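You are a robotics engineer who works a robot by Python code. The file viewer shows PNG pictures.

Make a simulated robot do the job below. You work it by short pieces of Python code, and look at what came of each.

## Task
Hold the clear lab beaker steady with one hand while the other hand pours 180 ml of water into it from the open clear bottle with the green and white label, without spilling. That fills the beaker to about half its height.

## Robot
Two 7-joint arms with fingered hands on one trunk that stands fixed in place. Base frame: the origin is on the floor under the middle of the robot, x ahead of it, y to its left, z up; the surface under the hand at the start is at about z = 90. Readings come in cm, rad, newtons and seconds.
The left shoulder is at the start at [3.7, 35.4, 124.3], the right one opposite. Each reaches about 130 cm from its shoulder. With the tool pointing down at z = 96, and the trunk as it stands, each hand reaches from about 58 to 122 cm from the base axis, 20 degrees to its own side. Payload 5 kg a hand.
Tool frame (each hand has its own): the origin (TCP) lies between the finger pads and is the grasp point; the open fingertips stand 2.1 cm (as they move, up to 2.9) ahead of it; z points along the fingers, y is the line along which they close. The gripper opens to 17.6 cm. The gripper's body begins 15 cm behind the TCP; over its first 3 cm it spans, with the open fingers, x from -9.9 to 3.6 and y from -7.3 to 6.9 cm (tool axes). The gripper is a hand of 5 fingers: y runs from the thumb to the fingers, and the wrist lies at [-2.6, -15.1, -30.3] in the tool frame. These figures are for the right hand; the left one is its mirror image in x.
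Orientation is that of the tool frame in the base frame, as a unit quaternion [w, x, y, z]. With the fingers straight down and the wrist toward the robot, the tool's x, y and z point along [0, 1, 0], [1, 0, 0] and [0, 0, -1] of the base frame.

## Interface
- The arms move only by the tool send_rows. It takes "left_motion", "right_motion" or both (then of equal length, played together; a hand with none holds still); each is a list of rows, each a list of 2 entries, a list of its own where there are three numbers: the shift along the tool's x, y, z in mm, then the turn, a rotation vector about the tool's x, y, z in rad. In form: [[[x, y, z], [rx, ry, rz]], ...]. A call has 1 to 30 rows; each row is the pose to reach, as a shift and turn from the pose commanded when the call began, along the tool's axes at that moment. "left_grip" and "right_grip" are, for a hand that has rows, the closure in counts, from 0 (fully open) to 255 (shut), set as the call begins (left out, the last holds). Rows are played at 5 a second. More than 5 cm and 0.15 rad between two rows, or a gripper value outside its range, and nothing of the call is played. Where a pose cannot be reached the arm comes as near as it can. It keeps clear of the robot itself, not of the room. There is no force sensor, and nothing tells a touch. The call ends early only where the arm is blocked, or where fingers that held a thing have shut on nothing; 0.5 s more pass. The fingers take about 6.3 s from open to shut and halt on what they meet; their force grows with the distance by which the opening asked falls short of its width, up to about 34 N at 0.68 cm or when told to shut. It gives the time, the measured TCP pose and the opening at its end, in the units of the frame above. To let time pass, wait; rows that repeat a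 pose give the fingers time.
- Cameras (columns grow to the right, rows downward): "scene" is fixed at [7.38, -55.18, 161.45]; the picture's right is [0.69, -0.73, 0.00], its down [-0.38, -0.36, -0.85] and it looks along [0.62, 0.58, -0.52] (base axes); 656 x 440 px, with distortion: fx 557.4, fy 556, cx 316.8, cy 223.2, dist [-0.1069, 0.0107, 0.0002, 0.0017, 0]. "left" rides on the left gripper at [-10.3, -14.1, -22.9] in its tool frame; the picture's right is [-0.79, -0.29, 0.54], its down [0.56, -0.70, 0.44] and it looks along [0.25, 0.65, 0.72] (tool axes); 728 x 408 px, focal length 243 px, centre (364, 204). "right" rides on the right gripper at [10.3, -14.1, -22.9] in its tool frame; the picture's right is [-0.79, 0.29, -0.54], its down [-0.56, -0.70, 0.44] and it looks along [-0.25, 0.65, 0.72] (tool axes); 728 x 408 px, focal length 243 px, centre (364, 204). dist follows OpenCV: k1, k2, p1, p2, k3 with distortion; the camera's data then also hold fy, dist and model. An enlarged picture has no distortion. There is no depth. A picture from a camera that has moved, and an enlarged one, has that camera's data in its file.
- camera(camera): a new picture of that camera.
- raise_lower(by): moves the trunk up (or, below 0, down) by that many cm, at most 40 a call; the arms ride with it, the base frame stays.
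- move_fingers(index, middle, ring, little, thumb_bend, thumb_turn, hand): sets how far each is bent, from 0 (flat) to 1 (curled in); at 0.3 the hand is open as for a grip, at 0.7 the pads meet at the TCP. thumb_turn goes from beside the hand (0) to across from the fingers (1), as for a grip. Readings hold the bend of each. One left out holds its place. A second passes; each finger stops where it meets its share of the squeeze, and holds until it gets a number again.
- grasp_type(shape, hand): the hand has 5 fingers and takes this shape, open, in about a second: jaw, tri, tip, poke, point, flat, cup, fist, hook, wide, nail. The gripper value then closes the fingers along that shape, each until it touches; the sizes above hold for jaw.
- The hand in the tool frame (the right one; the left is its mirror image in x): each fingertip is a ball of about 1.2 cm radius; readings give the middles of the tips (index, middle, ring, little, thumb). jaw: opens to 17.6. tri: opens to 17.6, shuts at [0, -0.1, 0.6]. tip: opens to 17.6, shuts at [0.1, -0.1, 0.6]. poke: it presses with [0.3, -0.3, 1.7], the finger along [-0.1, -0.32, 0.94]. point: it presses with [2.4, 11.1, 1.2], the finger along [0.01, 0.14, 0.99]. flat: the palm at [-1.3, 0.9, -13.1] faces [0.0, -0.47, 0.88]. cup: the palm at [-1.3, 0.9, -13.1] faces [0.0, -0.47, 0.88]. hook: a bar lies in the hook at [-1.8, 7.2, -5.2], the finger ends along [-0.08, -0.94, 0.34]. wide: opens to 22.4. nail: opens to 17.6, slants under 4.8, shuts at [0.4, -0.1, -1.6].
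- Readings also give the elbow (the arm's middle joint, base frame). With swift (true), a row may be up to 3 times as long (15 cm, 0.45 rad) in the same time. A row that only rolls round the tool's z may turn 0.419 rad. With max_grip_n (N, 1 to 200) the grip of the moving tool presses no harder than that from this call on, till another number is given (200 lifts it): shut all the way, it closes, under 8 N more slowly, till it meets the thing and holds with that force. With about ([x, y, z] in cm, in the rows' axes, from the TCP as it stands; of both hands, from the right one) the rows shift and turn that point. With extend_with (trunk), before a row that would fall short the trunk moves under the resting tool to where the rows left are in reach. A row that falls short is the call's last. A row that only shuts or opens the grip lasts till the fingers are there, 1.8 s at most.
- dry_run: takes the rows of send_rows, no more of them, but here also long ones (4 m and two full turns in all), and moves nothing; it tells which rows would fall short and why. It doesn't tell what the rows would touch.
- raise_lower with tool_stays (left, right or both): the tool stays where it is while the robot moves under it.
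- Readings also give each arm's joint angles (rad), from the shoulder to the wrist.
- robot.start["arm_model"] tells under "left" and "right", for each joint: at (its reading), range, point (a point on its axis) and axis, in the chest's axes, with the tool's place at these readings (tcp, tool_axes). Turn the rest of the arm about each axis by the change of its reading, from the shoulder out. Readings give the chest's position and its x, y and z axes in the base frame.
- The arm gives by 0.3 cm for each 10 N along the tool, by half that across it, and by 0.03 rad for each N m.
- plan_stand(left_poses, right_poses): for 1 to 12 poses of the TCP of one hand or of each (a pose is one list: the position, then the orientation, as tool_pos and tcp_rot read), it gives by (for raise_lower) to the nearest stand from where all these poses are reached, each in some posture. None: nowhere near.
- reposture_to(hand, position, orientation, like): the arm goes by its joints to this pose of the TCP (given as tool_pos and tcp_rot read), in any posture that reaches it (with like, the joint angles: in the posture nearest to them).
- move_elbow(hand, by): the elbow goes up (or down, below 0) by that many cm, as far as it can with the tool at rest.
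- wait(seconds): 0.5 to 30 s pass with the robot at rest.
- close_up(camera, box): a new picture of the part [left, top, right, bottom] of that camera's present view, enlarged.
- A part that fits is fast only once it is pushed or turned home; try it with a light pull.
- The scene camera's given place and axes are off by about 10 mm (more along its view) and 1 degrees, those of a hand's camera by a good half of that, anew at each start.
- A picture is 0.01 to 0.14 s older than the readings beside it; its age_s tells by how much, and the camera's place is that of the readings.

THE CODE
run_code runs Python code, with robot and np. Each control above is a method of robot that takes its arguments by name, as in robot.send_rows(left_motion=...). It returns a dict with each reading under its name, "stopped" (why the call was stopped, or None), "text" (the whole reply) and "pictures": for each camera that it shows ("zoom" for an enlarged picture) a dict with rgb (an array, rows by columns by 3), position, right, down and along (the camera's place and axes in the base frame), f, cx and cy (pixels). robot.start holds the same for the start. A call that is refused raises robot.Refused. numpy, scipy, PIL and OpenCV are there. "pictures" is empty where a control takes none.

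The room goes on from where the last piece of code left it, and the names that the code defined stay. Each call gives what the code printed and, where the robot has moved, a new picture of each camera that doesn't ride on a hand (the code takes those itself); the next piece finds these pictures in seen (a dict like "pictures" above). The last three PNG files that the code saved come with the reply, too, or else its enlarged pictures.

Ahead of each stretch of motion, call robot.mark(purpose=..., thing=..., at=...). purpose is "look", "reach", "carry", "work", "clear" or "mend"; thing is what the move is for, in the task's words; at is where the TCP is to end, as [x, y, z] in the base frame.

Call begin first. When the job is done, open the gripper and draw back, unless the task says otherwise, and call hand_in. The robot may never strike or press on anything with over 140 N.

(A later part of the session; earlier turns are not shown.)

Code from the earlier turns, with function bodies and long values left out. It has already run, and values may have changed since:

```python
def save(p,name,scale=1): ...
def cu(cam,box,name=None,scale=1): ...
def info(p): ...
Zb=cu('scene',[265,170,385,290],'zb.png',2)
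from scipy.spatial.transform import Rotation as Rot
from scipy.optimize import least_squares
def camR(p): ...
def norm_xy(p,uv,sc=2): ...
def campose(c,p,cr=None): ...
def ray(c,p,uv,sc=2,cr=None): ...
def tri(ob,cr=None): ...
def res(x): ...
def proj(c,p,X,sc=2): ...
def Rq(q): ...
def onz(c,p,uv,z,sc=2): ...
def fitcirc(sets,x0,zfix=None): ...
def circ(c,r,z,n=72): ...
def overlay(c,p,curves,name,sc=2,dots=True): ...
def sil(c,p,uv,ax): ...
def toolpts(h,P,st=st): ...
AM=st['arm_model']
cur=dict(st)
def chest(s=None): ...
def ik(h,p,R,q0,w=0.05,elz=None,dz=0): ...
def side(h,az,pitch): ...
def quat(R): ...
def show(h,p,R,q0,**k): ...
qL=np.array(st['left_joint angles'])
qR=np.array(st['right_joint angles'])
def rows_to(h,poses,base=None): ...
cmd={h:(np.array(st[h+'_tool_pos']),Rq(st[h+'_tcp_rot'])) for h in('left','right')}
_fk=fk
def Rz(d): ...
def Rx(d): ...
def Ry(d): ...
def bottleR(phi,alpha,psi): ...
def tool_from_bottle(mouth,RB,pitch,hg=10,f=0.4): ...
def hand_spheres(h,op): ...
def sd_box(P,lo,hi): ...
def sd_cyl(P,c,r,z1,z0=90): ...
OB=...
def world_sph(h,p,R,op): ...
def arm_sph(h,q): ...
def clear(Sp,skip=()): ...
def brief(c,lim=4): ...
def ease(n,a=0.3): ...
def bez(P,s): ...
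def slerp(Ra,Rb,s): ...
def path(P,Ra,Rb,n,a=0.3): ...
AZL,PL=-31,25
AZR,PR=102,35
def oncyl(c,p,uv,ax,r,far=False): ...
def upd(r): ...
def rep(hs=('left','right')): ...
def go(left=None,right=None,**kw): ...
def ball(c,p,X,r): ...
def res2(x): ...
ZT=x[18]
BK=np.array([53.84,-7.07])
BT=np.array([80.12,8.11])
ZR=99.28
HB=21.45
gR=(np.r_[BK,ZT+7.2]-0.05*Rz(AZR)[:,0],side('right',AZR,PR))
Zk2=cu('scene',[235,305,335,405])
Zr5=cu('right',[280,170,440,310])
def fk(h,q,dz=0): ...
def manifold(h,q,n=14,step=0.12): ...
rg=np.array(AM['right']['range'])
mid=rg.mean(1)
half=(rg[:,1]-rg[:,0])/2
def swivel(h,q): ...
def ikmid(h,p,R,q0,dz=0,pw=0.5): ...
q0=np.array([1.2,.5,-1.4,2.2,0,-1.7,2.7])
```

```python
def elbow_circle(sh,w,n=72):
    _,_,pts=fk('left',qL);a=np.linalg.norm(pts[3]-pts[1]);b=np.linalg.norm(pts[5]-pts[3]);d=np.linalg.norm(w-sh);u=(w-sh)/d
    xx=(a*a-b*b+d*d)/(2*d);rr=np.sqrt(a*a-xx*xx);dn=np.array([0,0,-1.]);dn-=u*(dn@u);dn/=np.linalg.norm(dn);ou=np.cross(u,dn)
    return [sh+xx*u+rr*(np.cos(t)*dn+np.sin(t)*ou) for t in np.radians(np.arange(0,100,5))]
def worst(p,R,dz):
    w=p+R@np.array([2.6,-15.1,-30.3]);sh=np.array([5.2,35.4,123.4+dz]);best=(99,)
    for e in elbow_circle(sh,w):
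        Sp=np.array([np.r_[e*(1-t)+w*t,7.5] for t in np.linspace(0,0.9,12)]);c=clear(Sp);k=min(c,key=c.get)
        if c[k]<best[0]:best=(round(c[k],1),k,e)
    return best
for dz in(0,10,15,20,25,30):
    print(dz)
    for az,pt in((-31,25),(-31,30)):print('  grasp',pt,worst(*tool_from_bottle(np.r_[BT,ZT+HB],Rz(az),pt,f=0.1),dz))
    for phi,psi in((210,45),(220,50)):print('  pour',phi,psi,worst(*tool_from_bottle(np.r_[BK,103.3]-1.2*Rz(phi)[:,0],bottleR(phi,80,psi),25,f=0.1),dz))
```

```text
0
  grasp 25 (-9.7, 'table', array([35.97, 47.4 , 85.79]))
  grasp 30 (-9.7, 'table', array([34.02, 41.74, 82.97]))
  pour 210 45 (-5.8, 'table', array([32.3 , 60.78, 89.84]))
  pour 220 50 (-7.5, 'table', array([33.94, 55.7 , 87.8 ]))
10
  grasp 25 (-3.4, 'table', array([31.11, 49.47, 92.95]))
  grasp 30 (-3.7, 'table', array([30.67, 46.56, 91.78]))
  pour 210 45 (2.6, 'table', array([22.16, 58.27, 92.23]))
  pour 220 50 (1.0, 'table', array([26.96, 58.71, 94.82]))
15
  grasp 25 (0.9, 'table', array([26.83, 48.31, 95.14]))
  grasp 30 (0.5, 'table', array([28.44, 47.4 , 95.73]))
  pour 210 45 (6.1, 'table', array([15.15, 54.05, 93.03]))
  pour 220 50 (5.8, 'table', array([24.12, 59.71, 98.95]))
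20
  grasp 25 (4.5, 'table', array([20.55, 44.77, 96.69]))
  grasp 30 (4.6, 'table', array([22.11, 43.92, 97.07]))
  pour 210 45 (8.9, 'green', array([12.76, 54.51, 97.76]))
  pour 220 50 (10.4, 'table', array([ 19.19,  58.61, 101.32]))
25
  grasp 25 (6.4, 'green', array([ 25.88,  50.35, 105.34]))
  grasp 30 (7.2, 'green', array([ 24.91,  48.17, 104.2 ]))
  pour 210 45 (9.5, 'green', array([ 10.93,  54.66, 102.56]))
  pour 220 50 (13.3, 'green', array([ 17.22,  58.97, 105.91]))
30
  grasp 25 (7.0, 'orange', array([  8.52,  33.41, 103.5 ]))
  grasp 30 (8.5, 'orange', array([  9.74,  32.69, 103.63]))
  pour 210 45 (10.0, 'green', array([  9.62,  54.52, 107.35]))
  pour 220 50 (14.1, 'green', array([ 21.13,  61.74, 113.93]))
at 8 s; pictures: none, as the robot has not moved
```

```python
gL=tool_from_bottle(np.r_[BT,ZT+HB],Rz(AZL),PL,hg=10,f=0.0)
robot.mark(purpose='reach',thing='the open clear bottle with the green and white label',at=[float(v) for v in gL[0]])
r=upd(robot.raise_lower(by=20,tool_stays='both'));print(r['text']);rep()
Zk2=cu('scene',[235,305,335,405])
overlay('s',Zk2,[circ(BK,3.47,ZR),circ(BK,3.4,ZT+.2)],'zk.png')
```

```text
time: 12.0
left_tool_pos: [88.68, 26.24, 124.16]
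left_tcp_rot: [-0.001, 0.707, 0.708, 0.0]
left_gripper_width: 17.56
left_shape: jaw
left_bend: [0.3, 0.3, 0.3, 0.3, 0.3, 0.97]
left_fingertips: [[-1.03, 10.04, 0.53], [1.85, 9.98, 0.65], [4.82, 10.13, -0.04], [7.45, 9.8, -3.17], [-0.01, -10.1, 0.41]]
left_joint angles: [1.065, 0.33, -0.503, 1.656, 0.482, -1.845, 0.524]
left_elbow: [45.66, 49.78, 123.94]
right_tool_pos: [53.92, -7.24, 96.96]
right_tcp_rot: [-0.359, 0.557, 0.691, 0.29]
right_gripper_width: 6.04
right_shape: jaw
right_bend: [0.57, 0.56, 0.59, 0.59, 0.56, 1.0]
right_fingertips: [[1.08, 4.11, 0.7], [-1.99, 4.31, 0.67], [-4.76, 3.7, 0.01], [-7.48, 4.05, -2.09], [0.02, -4.73, 0.56]]
right_joint angles: [0.323, 0.897, -0.846, 2.164, 0.922, -0.513, 1.028]
right_elbow: [14.95, -72.48, 113.43]
trunk travel left (down, up): [-60.3, 19.8]
chest position: [2.23, -0.06, 144.46]
chest axes: [[0.9997, 0.0001, -0.0229], [-0.0001, 1.0, 0.0], [0.0229, 0.0, 0.9997]]
t 12.0 stopped None chest [2.23, -0.06, 144.46]
left [ 88.68  26.24 124.16] dp [ 0.02 -0.03 -0.26] drot deg [-0.    0.16  0.  ] w 17.56 bend [0.3, 0.3, 0.3, 0.3, 0.3, 0.97]
   q [1.065, 0.33, -0.503, 1.656, 0.482, -1.845, 0.524] elb [45.66, 49.78, 123.94] fk err [-0.11  0.02  0.38] [-1.61 -0.08  1.28]
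right [53.92 -7.24 96.96] dp [ 0.07 -0.12  0.08] drot deg [-0.04 -0.06  0.23] w 6.04 bend [0.57, 0.56, 0.59, 0.59, 0.56, 1.0]
   q [0.323, 0.897, -0.846, 2.164, 0.922, -0.513, 1.028] elb [14.95, -72.48, 113.43] fk err [ 0.36 -0.02 -0.16] [-1.14 -0.12  0.74]
at 12 s; pictures: scene, zk.png
```

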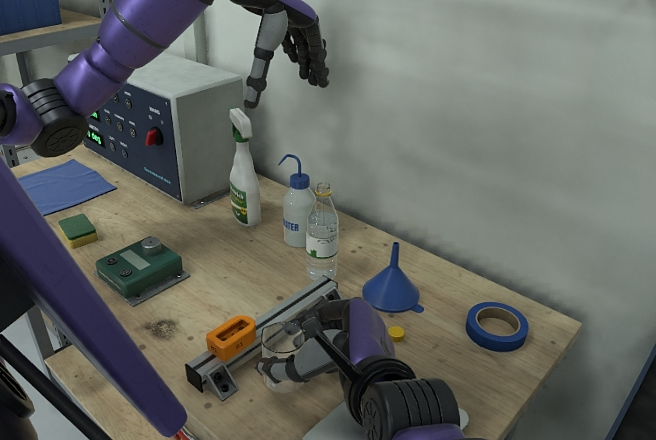

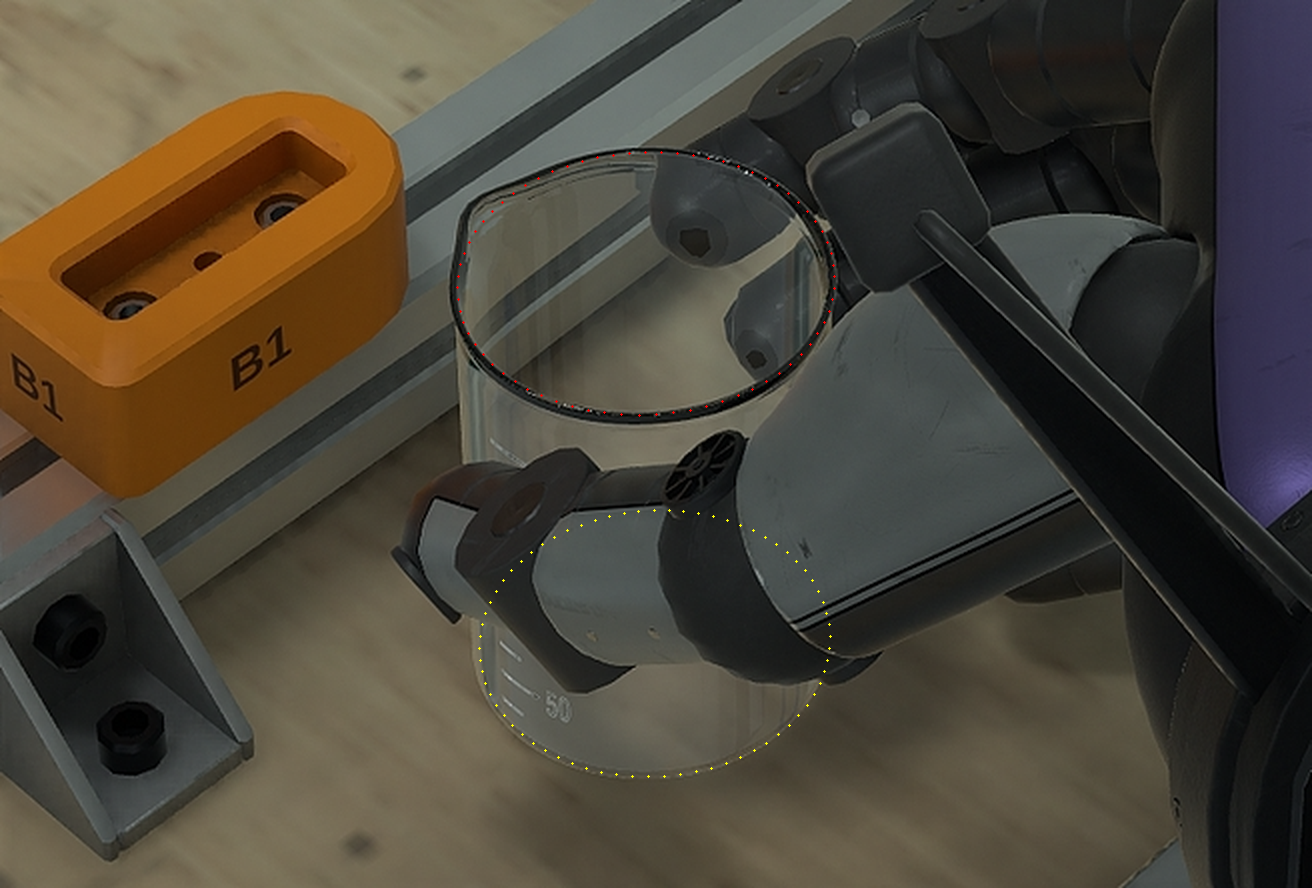

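```python
cmd['left']=(np.array(cur['left_tool_pos']),Rq(cur['left_tcp_rot']))
OB['wash']=lambda P:np.minimum(np.minimum(sd_cyl(P,[86.67,20.9],3.5,103),sd_cyl(P,[86.67,20.9],2.1,106.3)),sd_box(P,[86.2,20.3,106],[87.2,27.8,110.5]))
print([np.array(sil('s',Zb,uv,np.array([86.67,20.9]))) for uv in[(349,300),(354,500)]])
preL=gL[0]-8*Rz(AZL)[:,0]+[0,0,6.5]
pl=path([cmd['left'][0],[75,17,122],preL],cmd['left'][1],gL[1],18,.28);pl2=path([preL,gL[0]],gL[1],gL[1],8)
q=np.array(cur['left_joint angles'])
for i,(p,R) in enumerate(pl+pl2):
    q,e=ik('left',p,R,q)
    print(i,p,q,'%.1f'%e,fk('left',q)[2][3],brief(clear(world_sph('left',p,R,max(10.5,17.6-i*0.56)))),brief(clear(arm_sph('left',q)),7))
print(robot.dry_run(left_motion=rows_to('left',pl+pl2))['text'])
```

```text
[array([3.69, 8.05]), array([3.66, 0.72])]
0 [ 88.6   26.19 124.15] [ 1.06  0.33 -0.5   1.65  0.49 -1.85  0.52] 0.0 [ 45.66  49.7  123.67] {'wall': 2.8} {}
1 [ 88.14  25.87 124.07] [ 1.05  0.33 -0.49  1.67  0.48 -1.85  0.55] 0.0 [ 45.33  49.74 123.03] {'wall': 3.5} {}
2 [ 87.11  25.17 123.86] [ 1.01  0.33 -0.48  1.73  0.46 -1.85  0.61] 0.0 [ 44.57  49.77 121.59] {} {}
3 [ 85.6   24.11 123.45] [ 0.96  0.32 -0.45  1.81  0.43 -1.85  0.69] 0.0 [ 43.3   49.68 119.32] {} {}
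4 [ 83.84  22.84 122.82] [ 0.89  0.31 -0.43  1.9   0.38 -1.85  0.79] 0.0 [ 41.55  49.35 116.51] {} {}
5 [ 82.16  21.57 121.99] [ 0.82  0.3  -0.41  2.    0.32 -1.84  0.89] 0.0 [ 39.5   48.8  113.58] {} {}
6 [ 80.62  20.36 121.01] [ 0.74  0.29 -0.4   2.08  0.25 -1.81  0.99] 0.0 [ 37.14  48.07 110.67] {'spray': 3.8} {}
7 [ 79.22  19.2  119.86] [ 0.66  0.27 -0.4   2.15  0.17 -1.78  1.08] 0.0 [ 34.45  47.18 107.8 ] {'spray': 3.1} {}
8 [ 77.96  18.09 118.55] [ 0.57  0.25 -0.41  2.21  0.08 -1.73  1.18] 0.0 [ 31.38  46.15 105.03] {'spray': 2.8} {}
9 [ 76.84  17.04 117.08] [ 0.49  0.23 -0.43  2.25 -0.02 -1.67  1.27] 0.0 [ 27.93  45.   102.43] {'spray': 3.8} {'table': 5.8}
10 [ 75.87  16.04 115.45] [ 0.4   0.2  -0.45  2.28 -0.13 -1.6   1.37] 0.0 [ 24.11  43.72 100.07] {} {'table': 6.1}
11 [ 75.04  15.09 113.65] [ 0.31  0.17 -0.48  2.29 -0.25 -1.52  1.48] 0.0 [20.03 42.33 98.07] {} {}
12 [ 74.35  14.2  111.69] [ 0.22  0.15 -0.51  2.28 -0.38 -1.42  1.6 ] 0.0 [15.84 40.81 96.49] {} {}
13 [ 73.82  13.39 109.66] [ 0.14  0.11 -0.53  2.26 -0.5  -1.33  1.72] 0.0 [11.9  39.22 95.4 ] {} {}
14 [ 73.5   12.78 107.93] [ 0.08  0.09 -0.55  2.23 -0.6  -1.26  1.83] 0.0 [ 8.93 37.82 94.83] {} {}
15 [ 73.33  12.41 106.78] [ 0.04  0.07 -0.56  2.2  -0.66 -1.21  1.91] 0.0 [ 7.16 36.86 94.59] {} {}
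16 [ 73.27  12.25 106.26] [ 0.03  0.06 -0.56  2.19 -0.69 -1.19  1.95] 0.0 [ 6.43 36.42 94.51] {} {}
17 [ 73.26  12.23 106.18] [ 0.02  0.06 -0.56  2.19 -0.7  -1.19  1.95] 0.0 [ 6.32 36.35 94.5 ] {} {}
18 [ 73.44  12.13 106.02] [ 0.03  0.06 -0.56  2.18 -0.7  -1.18  1.95] 0.0 [ 6.4  36.29 94.51] {} {}
19 [ 74.27  11.63 105.23] [ 0.03  0.05 -0.56  2.15 -0.7  -1.17  1.97] 0.0 [ 6.81 35.98 94.54] {'bottle': 3.9} {}
20 [ 75.48  10.9  104.08] [ 0.05  0.04 -0.56  2.11 -0.71 -1.14  1.99] 0.0 [ 7.44 35.51 94.59] {'bottle': 3.0, 'wash': 3.8} {}
21 [ 76.7   10.16 102.92] [ 0.06  0.03 -0.56  2.06 -0.72 -1.12  2.01] 0.0 [ 8.1  35.01 94.67] {'bottle': 2.4, 'wash': 3.1} {}
22 [ 77.93   9.43 101.76] [ 0.07  0.02 -0.56  2.01 -0.73 -1.1   2.03] 0.0 [ 8.8  34.5  94.76] {'bottle': 2.1, 'wash': 2.4} {}
23 [ 79.14   8.7  100.61] [ 0.09  0.01 -0.56  1.97 -0.75 -1.08  2.05] 0.0 [ 9.52 33.97 94.87] {'bottle': 2.0, 'wash': 2.1, 'table': 3.4} {'table': 6.9}
24 [79.96  8.21 99.84] [ 0.1   0.   -0.56  1.93 -0.75 -1.06  2.07] 0.0 [10.02 33.6  94.95] {'bottle': 1.8, 'wash': 1.9, 'table': 2.6} {'table': 6.3}
25 [80.12  8.11 99.68] [ 0.1   0.   -0.56  1.93 -0.76 -1.06  2.07] 0.0 [10.12 33.53 94.97] {'bottle': 1.7, 'wash': 1.9, 'table': 2.5} {'table': 6.2}
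every row is in reach
left fingertips at the last pose, as now bent (base frame): [[86.0, 16.1, 100.7], [85.0, 16.7, 97.9], [83.5, 17.8, 95.6], [79.8, 19.6, 94.5], [75.1, -0.8, 99.7]]
at 12 s; pictures: scene
```

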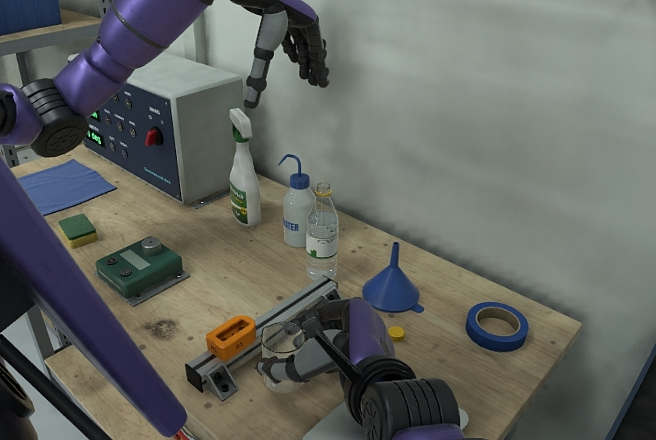

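```python
OB['wash']=lambda P:np.minimum(np.minimum(sd_cyl(P,[86.67,20.9],3.7,103),sd_cyl(P,[86.67,20.9],2.1,106.3)),sd_box(P,[86.2,20.3,106],[87.2,27.8,110.5]))
AZL=-27;PL=23
gL=tool_from_bottle(np.r_[BT,ZT+HB],Rz(AZL),PL,hg=9.8,f=-0.1)
preL=gL[0]-8*Rz(AZL)[:,0]+[0,0,6.5]
pl=path([cmd['left'][0],[74,15,122],preL],cmd['left'][1],gL[1],18,.28);pl2=path([preL,gL[0]],gL[1],gL[1],8)
mins={}
for i,(p,R) in enumerate(pl+pl2):
    for k,v in clear(world_sph('left',p,R,max(10.5,17.6-i*0.56))).items():mins[k]=min(v,mins.get(k,99))
print(brief(mins,6));assert min(mins.values())>1.5
robot.mark(purpose='reach',thing='the open clear bottle with the green and white label',at=[float(v) for v in gL[0]])
r=go(left=pl,left_grip=102);rep()
L1=robot.camera(camera='left')['pictures']['left']
overlay('l',L1,[circ(BT,1.28,ZT+HB),circ(BT,2.95,103.77),circ(BT,3.1,ZT+.5),circ([86.67,20.9],3.67,ZT+.5)],'l.png')
Zs4=cu('scene',[200,130,400,290]);T=toolpts('left',cur['left_fingertips'],cur)
overlay('s',Zs4,[ball('s',Zs4,X,1.2) for X in T],'zs3.png')
```

```text
{'bottle': 1.7, 'wash': 1.9, 'table': 2.1, 'wall': 2.8, 'spray': 3.9, 'rail': 4.1, 'orange': 4.5, 'brk': 5.2}
t 16.4 stopped None chest [2.22, -0.07, 144.46]
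left [ 72.98  11.52 106.28] dp [-0.1  -0.18  0.3 ] drot deg [0.25 0.18 0.08] w 10.63 bend [0.46, 0.46, 0.46, 0.47, 0.46, 0.99]
   q [0.188, 0.234, -0.796, 2.152, -0.764, -1.395, 2.269] elb [13.69, 44.58, 96.54] fk err [ 0.15  0.05 -0.03] [-1.35 -0.05  0.87]
right [53.92 -7.24 96.96] dp [ 0.07 -0.12  0.08] drot deg [-0.11 -0.14  0.2 ] w 6.17 bend [0.57, 0.56, 0.59, 0.59, 0.55, 1.0]
   q [0.323, 0.895, -0.846, 2.164, 0.92, -0.513, 1.03] elb [14.95, -72.48, 113.43] fk err [ 0.37  0.08 -0.1 ] [-1.13 -0.02  0.8 ]
at 16 s; pictures: scene, l.png, zs3.png
```

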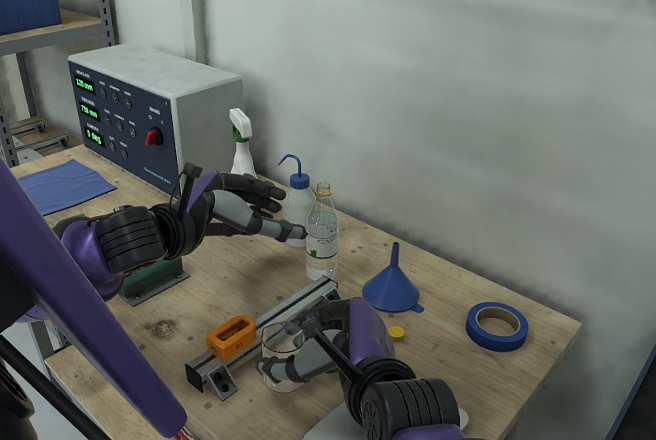

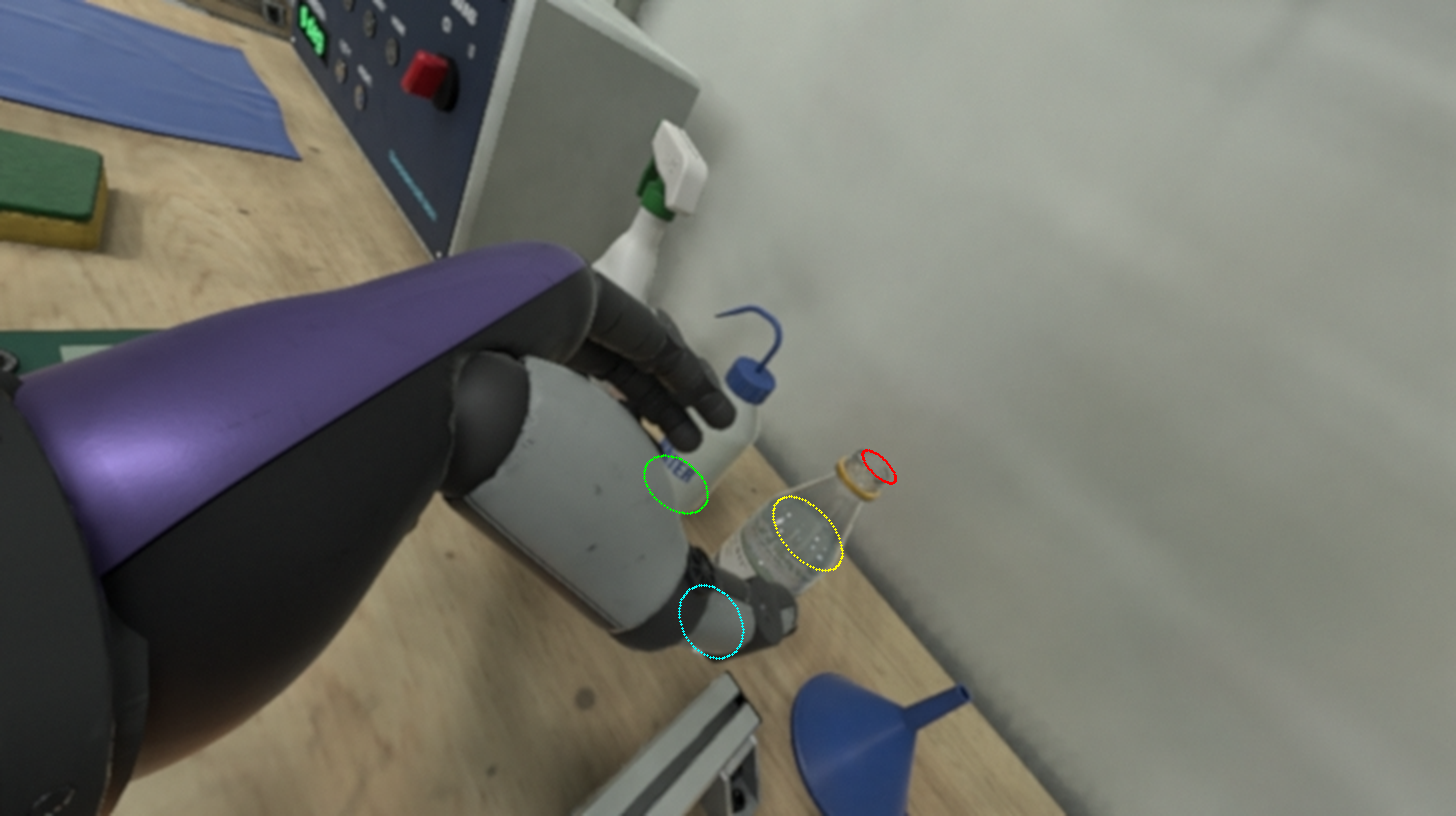

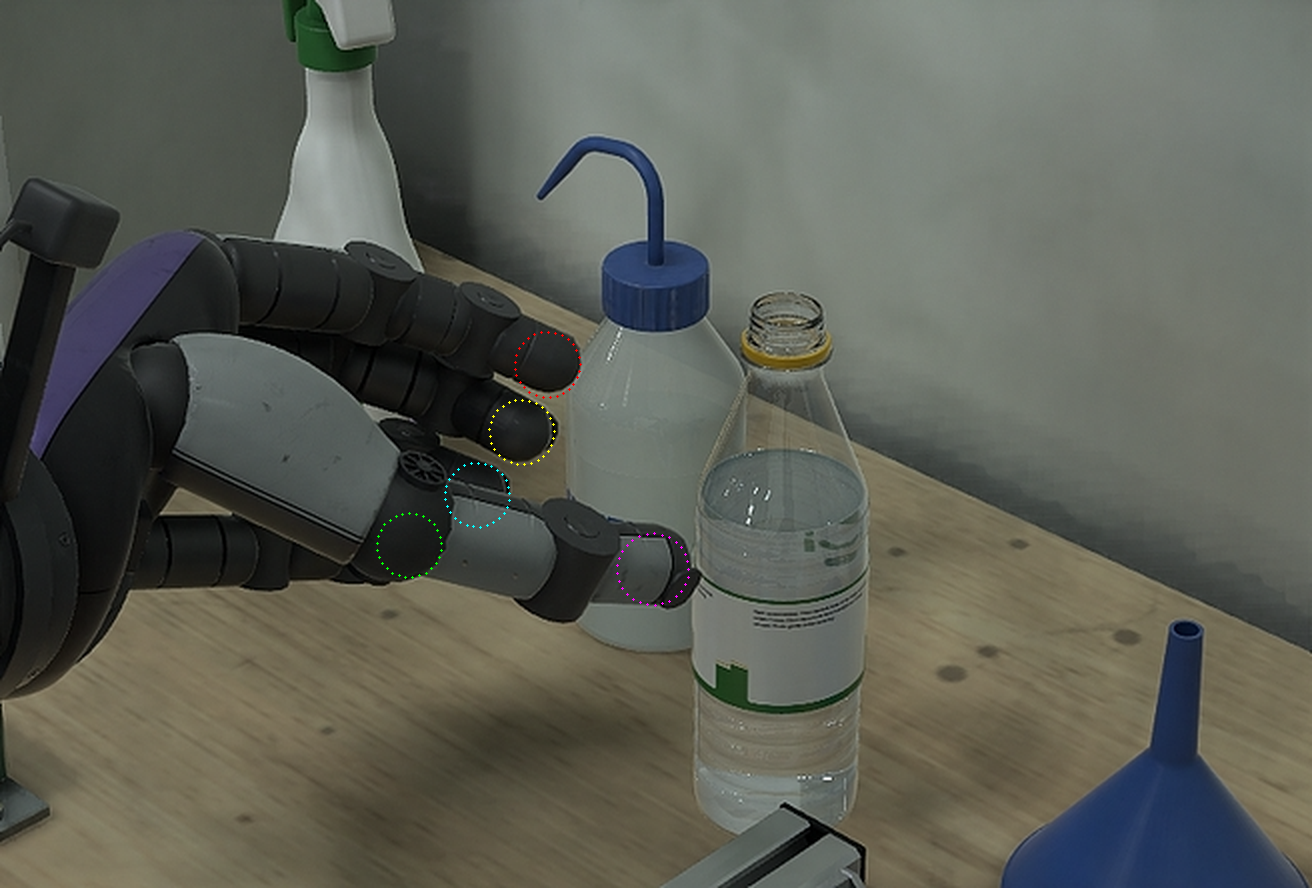

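```python
cmd['left']=(np.array(cur['left_tool_pos']),cmd['left'][1])
r=go(left=path([cmd['left'][0],gL[0]],gL[1],gL[1],8,.35),left_grip=118);rep(('left',))
r=go(left=[gL],left_grip=255,max_grip_n=18);rep();print(cur['left_fingertips'],cur['right_fingertips'])
Zb3=cu('scene',[265,170,385,290])
C=[circ(BT,1.28,ZT+HB),circ(BT,2.95,103.77),circ(BT,3.1,ZT+.5)]
overlay('s',Zb3,C,'zb.png')
Zl3=cu('left',[310,120,510,290]);overlay('l',Zl3,C,'zl.png')
Zr6=cu('right',[270,50,450,190]);overlay('r',Zr6,C,'zr.png')
```

```text
t 18.3 stopped None chest [2.22, -0.06, 144.44]
left [80.16  8.13 99.48] dp [-0.05  0.07 -0.  ] drot deg [ 0.03 -0.03  0.12] w 9.42 bend [0.49, 0.48, 0.49, 0.48, 0.49, 1.0]
   q [0.255, 0.171, -0.799, 1.885, -0.789, -1.262, 2.393] elb [16.88, 41.17, 96.75] fk err [0.22 0.1  0.14] [-1.28 -0.    1.04]
t 20.6 stopped None chest [2.24, -0.06, 144.44]
left [80.19  8.15 99.42] dp [-0.02  0.09 -0.06] drot deg [0.22 0.09 0.1 ] w 5.27 bend [0.6, 0.59, 0.62, 0.63, 0.55, 1.0]
   q [0.257, 0.171, -0.801, 1.883, -0.789, -1.262, 2.391] elb [16.87, 41.27, 96.89] fk err [ 0.24 -0.02  0.16] [-1.26 -0.12  1.06]
right [53.94 -7.24 96.96] dp [ 0.09 -0.12  0.08] drot deg [-0.11 -0.14  0.2 ] w 6.17 bend [0.57, 0.56, 0.59, 0.59, 0.55, 1.0]
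   q [0.323, 0.895, -0.846, 2.166, 0.92, -0.513, 1.03] elb [14.95, -72.48, 113.43] fk err [ 0.28  0.15 -0.03] [-1.22  0.05  0.87]
[[-1.06, 3.29, 0.73], [1.9, 3.54, 0.57], [4.78, 3.2, 0.09], [7.45, 3.3, -2.1], [0.02, -4.54, 0.58]] [[0.93, 4.21, 0.6], [-1.86, 4.37, 0.74], [-4.76, 3.7, 0.01], [-7.48, 4.05, -2.09], [0.02, -4.73, 0.56]]
at 21 s; pictures: scene, zb.png, zl.png, zr.png
```

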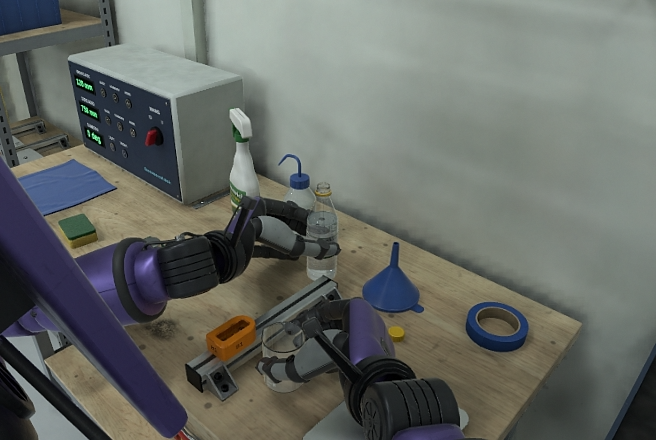

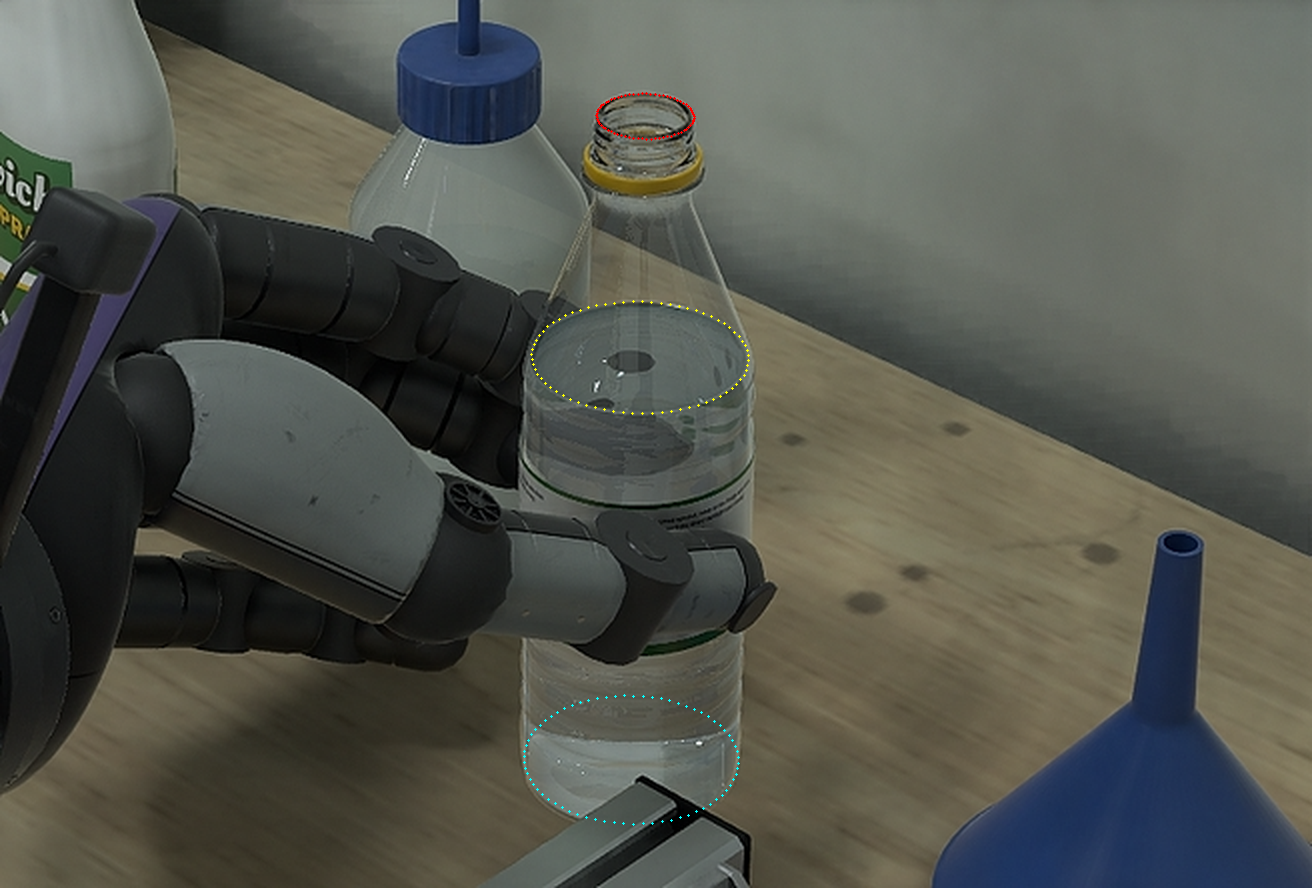

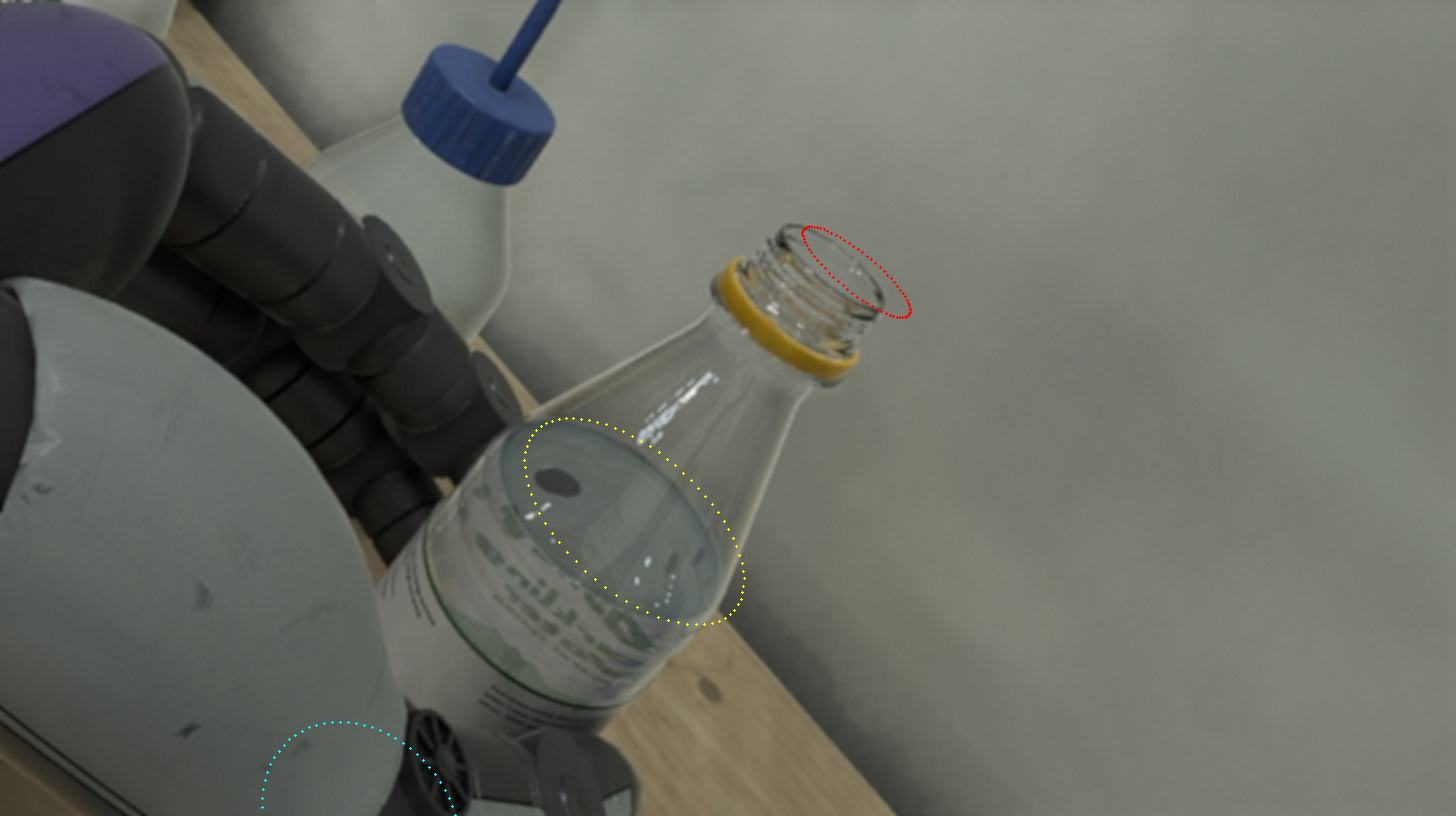

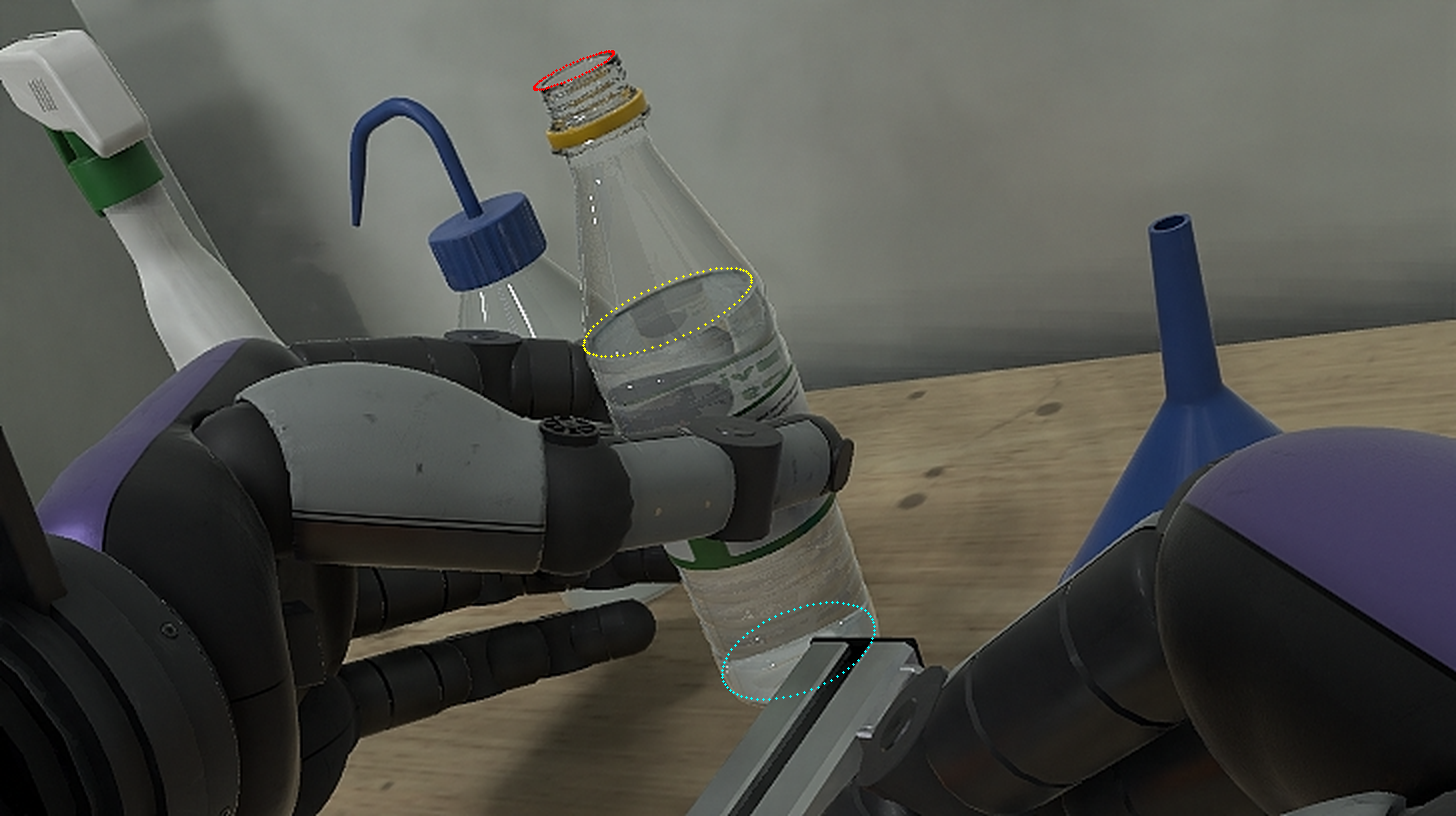

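```python
pz=np.array([0.15,0.5,1.0,2.5,6,10.5,13.0,14.07,14.85,16.7,18.8,19.3,21.45]);prr=np.array([2.6,2.95,3.08,3.1,3.14,3.16,3.12,2.95,2.76,2.09,1.25,1.1,1.1])
zz=np.linspace(0.15,21.45,800);rr=np.interp(zz,pz,prr);dz_=zz[1]-zz[0]
V0=(np.pi*rr**2*(zz<14.08)).sum()*dz_;print('V0',V0,'cap',(np.pi*rr**2).sum()*dz_)
def Vret(al,head=0):
    a=np.radians(al);lev=21.45*np.cos(a)-1.1*np.sin(a)+head
    u=np.clip((lev-zz*np.cos(a))/np.sin(a)/rr,-1,1);return (rr**2*(np.pi/2+np.arcsin(u)+u*np.sqrt(1-u*u))).sum()*dz_
for al in range(68,92,1):print(al,np.array([V0-Vret(al,h) for h in(0,0.2,0.4,0.6,0.8)]).round(0))
# bottle in the tool frame
pT,RT=np.array(cur['left_tool_pos']),Rq(cur['left_tcp_rot']);grasp_meas=(pT.copy(),RT.copy());grasp_cmd=cmd['left']
mouthT=gL[1].T@(np.r_[BT,ZT+HB]-gL[0]);RBT=gL[1].T@Rz(AZL)
def tool_of(mouth,RB): R=RB@RBT.T;return mouth-R@mouthT,R
def bottle_of(p,R): return p+R@mouthT,R@RBT
PHI,PSI=212,50
def pour_pose(al,lipz,back=1.3,phi=PHI,psi=PSI,lat=0):
    RB=bottleR(phi,al,psi);d=Rz(phi)[:,0];a=np.radians(al)
    lip=np.r_[BK,lipz]-back*d+lat*Rz(phi)[:,1]
    return tool_of(lip+1.1*(-np.cos(a)*d+np.array([0,0,np.sin(a)])),RB)
def bottle_pts(p,R):
    m,RB=bottle_of(p,R);out=[]
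    for z,r_ in[(0,2.7),(0.8,3.15),(3,3.2),(5,3.2),(7,3.25),(9,3.25),(11,3.25),(13.2,3.2),(14.8,2.85),(15.7,2.55),(16.7,2.2),(17.7,1.8),(18.8,1.35),(19.7,1.68),(20.5,1.4),(21.45,1.3)]:
        out.append(circ([0,0],r_,z-HB,24)@RB.T+m)
    P=np.vstack(out);return np.c_[P,np.zeros(len(P))]
SR=world_sph('right',np.array(cur['right_tool_pos']),Rq(cur['right_tcp_rot']),6.2)
def dss(A,B): return float((np.linalg.norm(A[:,None,:3]-B[None,:,:3],axis=2)-A[:,None,3]-B[None,:,3]).min())
def check(poses,q=None,step=1):
    q=np.array(cur['left_joint angles']) if q is None else q
    for i,(p,R) in enumerate(poses):
        q,e=ik('left',p,R,q)
        if i%step and i!=len(poses)-1:continue
        m,RB=bottle_of(p,R);B=bottle_pts(p,R);H=world_sph('left',p,R,5.4)
        cb=clear(B,('bottle',));cb['Rhand']=dss(B,SR);ch=clear(H,('bottle',));ch['Rhand']=dss(H,SR)
        print(i,'tilt %.1f'%np.degrees(np.arccos(min(1,RB[2,2]))),'mouth',m,'q',q,'%.1f'%e,'wr',fk('left',q)[2][5],'B',brief(cb),'H',brief(ch),'A',brief(clear(arm_sph('left',q),('bottle',)),6))
    return q
check([pour_pose(a,z) for a,z in[(60,107.5),(66,105.5),(70,104.2),(74,102.8),(78,102),(82,101.6),(86,101.5),(89,101.5)]],np.array([.3,.5,-.8,2.2,0,-.6,.3]));
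```

```text
V0 424.00517421989144 cap 507.3185822417115
68 [-54. -61. -67. -72. -77.]
69 [-50. -57. -64. -70. -75.]
70 [-45. -53. -61. -67. -73.]
71 [-40. -49. -57. -64. -70.]
72 [-34. -43. -52. -60. -67.]
73 [-27. -37. -47. -55. -63.]
74 [-19. -30. -41. -50. -59.]
75 [-10. -22. -33. -44. -54.]
76 [  1. -13. -25. -37. -47.]
77 [ 13.  -2. -16. -29. -40.]
78 [ 27.  11.  -4. -19. -32.]
79 [ 44.  26.   9.  -7. -21.]
80 [63. 44. 25.  7. -9.]
81 [84. 63. 44. 24.  6.]
82 [106.  85.  64.  44.  24.]
83 [128. 107.  85.  64.  44.]
84 [151. 130. 108.  86.  65.]
85 [175. 153. 131. 109.  87.]
86 [198. 176. 154. 132. 110.]
87 [222. 200. 178. 156. 133.]
88 [245. 224. 202. 179. 157.]
89 [268. 247. 225. 203. 181.]
90 [290. 270. 248. 226. 204.]
91 [312. 292. 271. 250. 228.]
0 tilt 60.0 mouth [ 55.41  -6.09 108.45] q [ 0.35  0.55 -0.77  2.18  0.42 -0.73  0.48] 0.0 wr [ 44.86  23.6  118.94] B {'rail': 1.4, 'Rhand': 2.6, 'brk': 2.7} H {} A {}
1 tilt 66.0 mouth [ 55.32  -6.14 106.5 ] q [ 0.33  0.55 -0.78  2.19  0.32 -0.71  0.44] 0.0 wr [ 43.89  22.99 117.79] B {'rail': 1.2, 'Rhand': 2.0, 'brk': 2.7, 'beaker': 3.3} H {'rail': 3.1} A {}
2 tilt 70.0 mouth [ 55.26  -6.18 105.23] q [ 0.32  0.54 -0.79  2.19  0.26 -0.69  0.41] 0.0 wr [ 43.2   22.56 116.98] B {'rail': 1.2, 'Rhand': 1.5, 'beaker': 2.7, 'brk': 2.9} H {'rail': 2.5} A {}
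3 tilt 74.0 mouth [ 55.2   -6.22 103.86] q [ 0.3   0.54 -0.8   2.18  0.19 -0.67  0.38] 0.0 wr [ 42.48  22.11 116.02] B {'Rhand': 0.9, 'rail': 1.2, 'beaker': 1.9, 'brk': 3.0} H {'rail': 1.9, 'orange': 3.9} A {}
4 tilt 78.0 mouth [ 55.14  -6.26 103.08] q [ 0.29  0.53 -0.81  2.19  0.13 -0.66  0.35] 0.0 wr [ 41.74  21.65 115.6 ] B {'Rhand': 0.7, 'beaker': 1.4, 'rail': 1.7, 'brk': 3.3} H {'rail': 1.8, 'orange': 3.9} A {}
5 tilt 82.0 mouth [ 55.07  -6.3  102.69] q [ 0.28  0.53 -0.81  2.2   0.07 -0.66  0.32] 0.0 wr [ 40.98  21.17 115.52] B {'Rhand': 0.7, 'beaker': 1.1, 'rail': 2.7} H {'rail': 2.2} A {}
6 tilt 86.0 mouth [ 55.01  -6.34 102.6 ] q [ 0.27  0.52 -0.82  2.21  0.02 -0.66  0.29] 0.0 wr [ 40.2   20.69 115.67] B {'Rhand': 0.9, 'beaker': 1.1} H {'rail': 3.0} A {}
7 tilt 89.0 mouth [ 54.96  -6.37 102.6 ] q [ 0.27  0.52 -0.83  2.22 -0.02 -0.66  0.27] 0.0 wr [ 39.61  20.31 115.82] B {'Rhand': 1.1, 'beaker': 1.2} H {'rail': 3.6} A {}
at 21 s; pictures: none, as the robot has not moved
```

```python
OB['rail']=lambda P:sd_box(P,[42.2,0.5,89],[76.3,4.75,93.8]);OB['table']=lambda P:sd_box(P,[34,-41,85],[103,120,ZT]);OB['beaker']=lambda P:sd_cyl(P,BK,3.55,ZR+.1)
OB['orange']=lambda P:sd_box(P,[46.9,0.1,93],[55.7,4.9,97.1])
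PHI,PSI=218,54
def lipz(al): return float(np.interp(al,[60,66,70,74,77,80,83,90],[108,106,104.6,103.3,102.5,102.1,101.9,101.8]))
def PP(al,**k): return pour_pose(al,lipz(al),phi=PHI,psi=PSI,**k)
check([PP(a) for a in(70,74,77,80,83,86,89)],np.array([.3,.5,-.8,2.2,0,-.6,.3]))
def carry(pa,pb,n=30):
    out=[]
    for s in ease(n,.25):
        u=np.clip((s-0.08)/0.92,0,1);k=0.25
        u=(u*u/(2*k) if u<k else u-k/2)/(1-k/2)
        out.append((bez([pa[0],pa[0]+[0,0,9],pb[0]+[7,4.5,3.5],pb[0]],s),slerp(pa[1],pb[1],u)))
    return out
pc=carry(cmd['left'],PP(70));print()
check(pc,step=2)
print(max(np.linalg.norm(Rot.from_matrix(a[1].T@b[1]).as_rotvec()) for a,b in zip(pc[:-1],pc[1:])))
print(robot.dry_run(left_motion=rows_to('left',pc[1::2]+[PP(a) for a in(74,77,80,83,86,89)]))['text'])
```

```text
0 tilt 70.0 mouth [ 55.16  -6.04 105.63] q [ 0.29  0.49 -0.76  2.24  0.18 -0.87  0.43] 0.0 wr [ 41.28  21.14 119.33] B {'rail': 1.8, 'Rhand': 2.2, 'beaker': 3.2} H {'rail': 3.3, 'orange': 3.7} A {}
1 tilt 74.0 mouth [ 55.1   -6.08 104.36] q [ 0.28  0.49 -0.78  2.24  0.11 -0.85  0.41] 0.0 wr [ 40.5   20.53 118.51] B {'Rhand': 1.7, 'rail': 2.0, 'beaker': 2.5} H {'rail': 2.7, 'orange': 3.4} A {}
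2 tilt 77.0 mouth [ 55.06  -6.12 103.57] q [ 0.27  0.48 -0.79  2.25  0.06 -0.85  0.39] 0.0 wr [ 39.9   20.07 118.03] B {'Rhand': 1.4, 'beaker': 2.0, 'rail': 2.2} H {'rail': 2.5, 'orange': 3.3} A {}
3 tilt 80.0 mouth [ 55.01  -6.15 103.18] q [ 0.26  0.48 -0.8   2.25  0.01 -0.85  0.37] 0.0 wr [ 39.29  19.59 117.9 ] B {'Rhand': 1.3, 'beaker': 1.9, 'rail': 2.9} H {'rail': 2.7, 'orange': 3.5} A {}
4 tilt 83.0 mouth [ 54.97  -6.19 102.99] q [ 0.26  0.47 -0.82  2.26 -0.03 -0.85  0.35] 0.0 wr [ 38.68  19.11 117.94] B {'Rhand': 1.3, 'beaker': 1.7, 'rail': 3.8} H {'rail': 3.1, 'orange': 3.7} A {}
5 tilt 86.0 mouth [ 54.92  -6.22 102.95] q [ 0.26  0.47 -0.83  2.27 -0.07 -0.86  0.32] 0.0 wr [ 38.05  18.62 118.09] B {'Rhand': 1.5, 'beaker': 1.8} H {'rail': 3.7} A {}
6 tilt 89.0 mouth [ 54.88  -6.26 102.91] q [ 0.26  0.46 -0.84  2.28 -0.12 -0.87  0.3 ] 0.0 wr [ 37.41  18.12 118.2 ] B {'Rhand': 1.7, 'beaker': 1.8} H {} A {}

0 tilt 0.0 mouth [ 80.12   8.11 111.16] q [ 0.26  0.17 -0.8   1.89 -0.77 -1.27  2.38] 0.0 wr [ 46.13   7.64 109.83] B {'table': 0.0, 'rail': 1.9} H {'table': 2.5, 'wash': 3.5} A {'table': 5.5}
2 tilt 0.0 mouth [ 80.11   8.11 111.6 ] q [ 0.26  0.17 -0.8   1.9  -0.77 -1.28  2.37] 0.0 wr [ 46.12   7.64 110.27] B {'table': 0.5, 'rail': 1.9} H {'table': 2.9, 'wash': 3.5} A {'table': 5.6}
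4 tilt 0.0 mouth [ 80.     8.07 112.78] q [ 0.26  0.17 -0.79  1.92 -0.76 -1.29  2.35] 0.0 wr [ 46.     7.6  111.45] B {'table': 1.6, 'rail': 1.8} H {'wash': 3.7} A {'table': 6.0}
6 tilt 0.9 mouth [ 79.51   7.75 114.32] q [ 0.27  0.17 -0.8   1.95 -0.75 -1.31  2.31] 0.0 wr [ 45.53   7.78 112.88] B {'rail': 1.5, 'table': 3.1} H {} A {}
8 tilt 4.9 mouth [ 78.47   6.69 115.54] q [ 0.28  0.21 -0.82  1.99 -0.72 -1.3   2.25] 0.0 wr [ 44.6    8.94 113.7 ] B {'rail': 1.6} H {} A {}
10 tilt 12.0 mouth [ 76.82   4.94 116.14] q [ 0.31  0.3  -0.86  2.04 -0.68 -1.25  2.15] 0.0 wr [ 43.53  11.2  113.96] B {'rail': 2.2} H {} A {}
12 tilt 20.3 mouth [ 74.66   2.99 116.09] q [ 0.34  0.39 -0.9   2.09 -0.63 -1.18  2.04] 0.0 wr [ 42.6   13.79 114.16] B {'rail': 2.8} H {} A {}
14 tilt 28.4 mouth [ 72.13   1.11 115.48] q [ 0.38  0.48 -0.95  2.13 -0.57 -1.12  1.93] 0.0 wr [ 41.86  16.17 114.46] B {'rail': 3.2} H {} A {}
16 tilt 36.4 mouth [ 69.3   -0.63 114.39] q [ 0.43  0.56 -1.01  2.16 -0.51 -1.05  1.81] 0.0 wr [ 41.33  18.23 114.92] B {'rail': 3.5} H {} A {}
18 tilt 44.2 mouth [ 66.28  -2.21 112.89] q [ 0.49  0.63 -1.07  2.19 -0.44 -0.99  1.69] 0.0 wr [ 41.    19.88 115.55] B {'rail': 3.4} H {} A {}
20 tilt 51.8 mouth [ 63.15  -3.57 111.09] q [ 0.57  0.68 -1.15  2.21 -0.36 -0.93  1.56] 0.0 wr [ 40.87  21.02 116.37] B {'rail': 3.2} H {} A {}
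22 tilt 59.1 mouth [ 60.01  -4.71 109.08] q [ 0.66  0.72 -1.23  2.23 -0.26 -0.88  1.41] 0.0 wr [ 40.91  21.58 117.38] B {'rail': 2.7} H {} A {}
24 tilt 65.2 mouth [ 57.3   -5.51 107.2 ] q [ 0.75  0.74 -1.31  2.24 -0.17 -0.86  1.28] 0.0 wr [ 41.07  21.55 118.4 ] B {'rail': 2.2, 'Rhand': 3.7} H {'rail': 3.8} A {}
26 tilt 68.8 mouth [ 55.7   -5.92 106.03] q [ 0.81  0.74 -1.36  2.24 -0.11 -0.84  1.19] 0.0 wr [ 41.22  21.28 119.08] B {'rail': 1.9, 'Rhand': 2.6, 'beaker': 3.7} H {'rail': 3.4, 'orange': 4.0} A {}
28 tilt 70.0 mouth [ 55.18  -6.03 105.65] q [ 0.83  0.74 -1.38  2.24 -0.09 -0.84  1.16] 0.0 wr [ 41.27  21.14 119.32] B {'rail': 1.8, 'Rhand': 2.2, 'beaker': 3.2} H {'rail': 3.3, 'orange': 3.7} A {}
29 tilt 70.0 mouth [ 55.16  -6.04 105.63] q [ 0.83  0.74 -1.38  2.24 -0.09 -0.84  1.16] 0.0 wr [ 41.27  21.14 119.33] B {'rail': 1.8, 'Rhand': 2.2, 'beaker': 3.2} H {'rail': 3.3, 'orange': 3.7} A {}
0.0978953356953329
every row is in reach
left fingertips at the last pose, as now bent (base frame): [[65.5, -2.1, 103.6], [67.4, 0.0, 104.7], [68.6, 2.5, 105.8], [68.8, 4.8, 108.3], [62.1, 3.8, 99.4]]
at 21 s; pictures: scene
```

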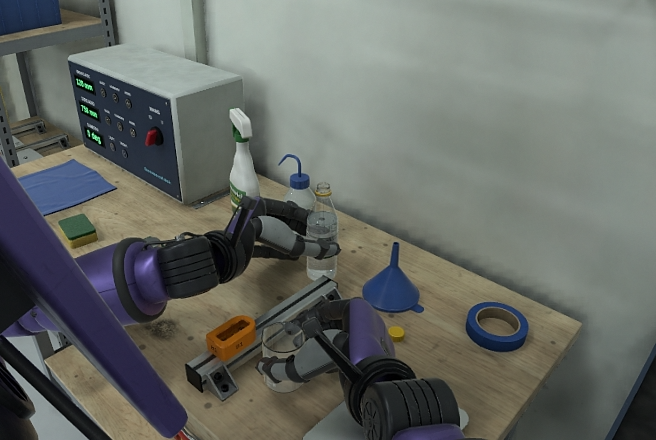

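```python
pend=pour_pose(66,106.6,phi=PHI,psi=PSI)
pc=carry(cmd['left'],pend)
robot.mark(purpose='carry',thing='the open clear bottle with the green and white label',at=[float(v) for v in pend[0]])
r=go(left=pc);rep();print(cur['left_fingertips'],cur['right_fingertips'])
def bcurves():
    m,RB=bottle_of(np.array(cur['left_tool_pos']),Rq(cur['left_tcp_rot']))
    print('mouth',m,'tilt %.2f'%np.degrees(np.arccos(RB[2,2])))
    return [circ([0,0],r_,z-HB,36)@RB.T+m for r_,z in[(1.28,HB),(3.2,13.2),(3.1,0.5)]]+[circ(BK,3.47,ZR)]
C=bcurves()
Zs5=cu('scene',[230,240,380,400]);overlay('s',Zs5,C,'zb.png')
Zl4=cu('left',[310,120,510,290]);overlay('l',Zl4,C,'zl.png')
Zr7=cu('right',[270,110,450,290]);overlay('r',Zr7,C,'zr.png')
```

```text
t 27.0 stopped None chest [2.25, -0.07, 144.43]
left [ 63.69   0.55 102.55] dp [ 0.08  0.06 -0.24] drot deg [-0.04 -0.29 -0.17] w 5.01 bend [0.61, 0.6, 0.62, 0.63, 0.55, 1.0]
   q [0.846, 0.756, -1.367, 2.246, -0.049, -0.808, 1.194] elb [31.56, 66.97, 119.03] fk err [0.23 0.09 0.04] [-1.27 -0.01  0.94]
right [53.93 -7.24 96.96] dp [ 0.08 -0.12  0.08] drot deg [-0.11 -0.14  0.2 ] w 6.17 bend [0.57, 0.56, 0.59, 0.59, 0.55, 1.0]
   q [0.323, 0.895, -0.846, 2.166, 0.92, -0.513, 1.03] elb [14.95, -72.48, 113.43] fk err [ 0.29  0.15 -0.05] [-1.21  0.05  0.85]
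[[-1.06, 3.29, 0.73], [1.92, 3.49, 0.62], [4.77, 3.01, 0.08], [7.41, 3.23, -2.04], [-0.09, -4.61, 0.53]] [[1.08, 4.12, 0.73], [-1.96, 4.32, 0.77], [-4.76, 3.7, 0.01], [-7.48, 4.05, -2.09], [0.02, -4.73, 0.56]]
mouth [ 55.25  -5.91 107.32] tilt 66.21
at 28 s; pictures: scene, zb.png, zl.png, zr.png
```

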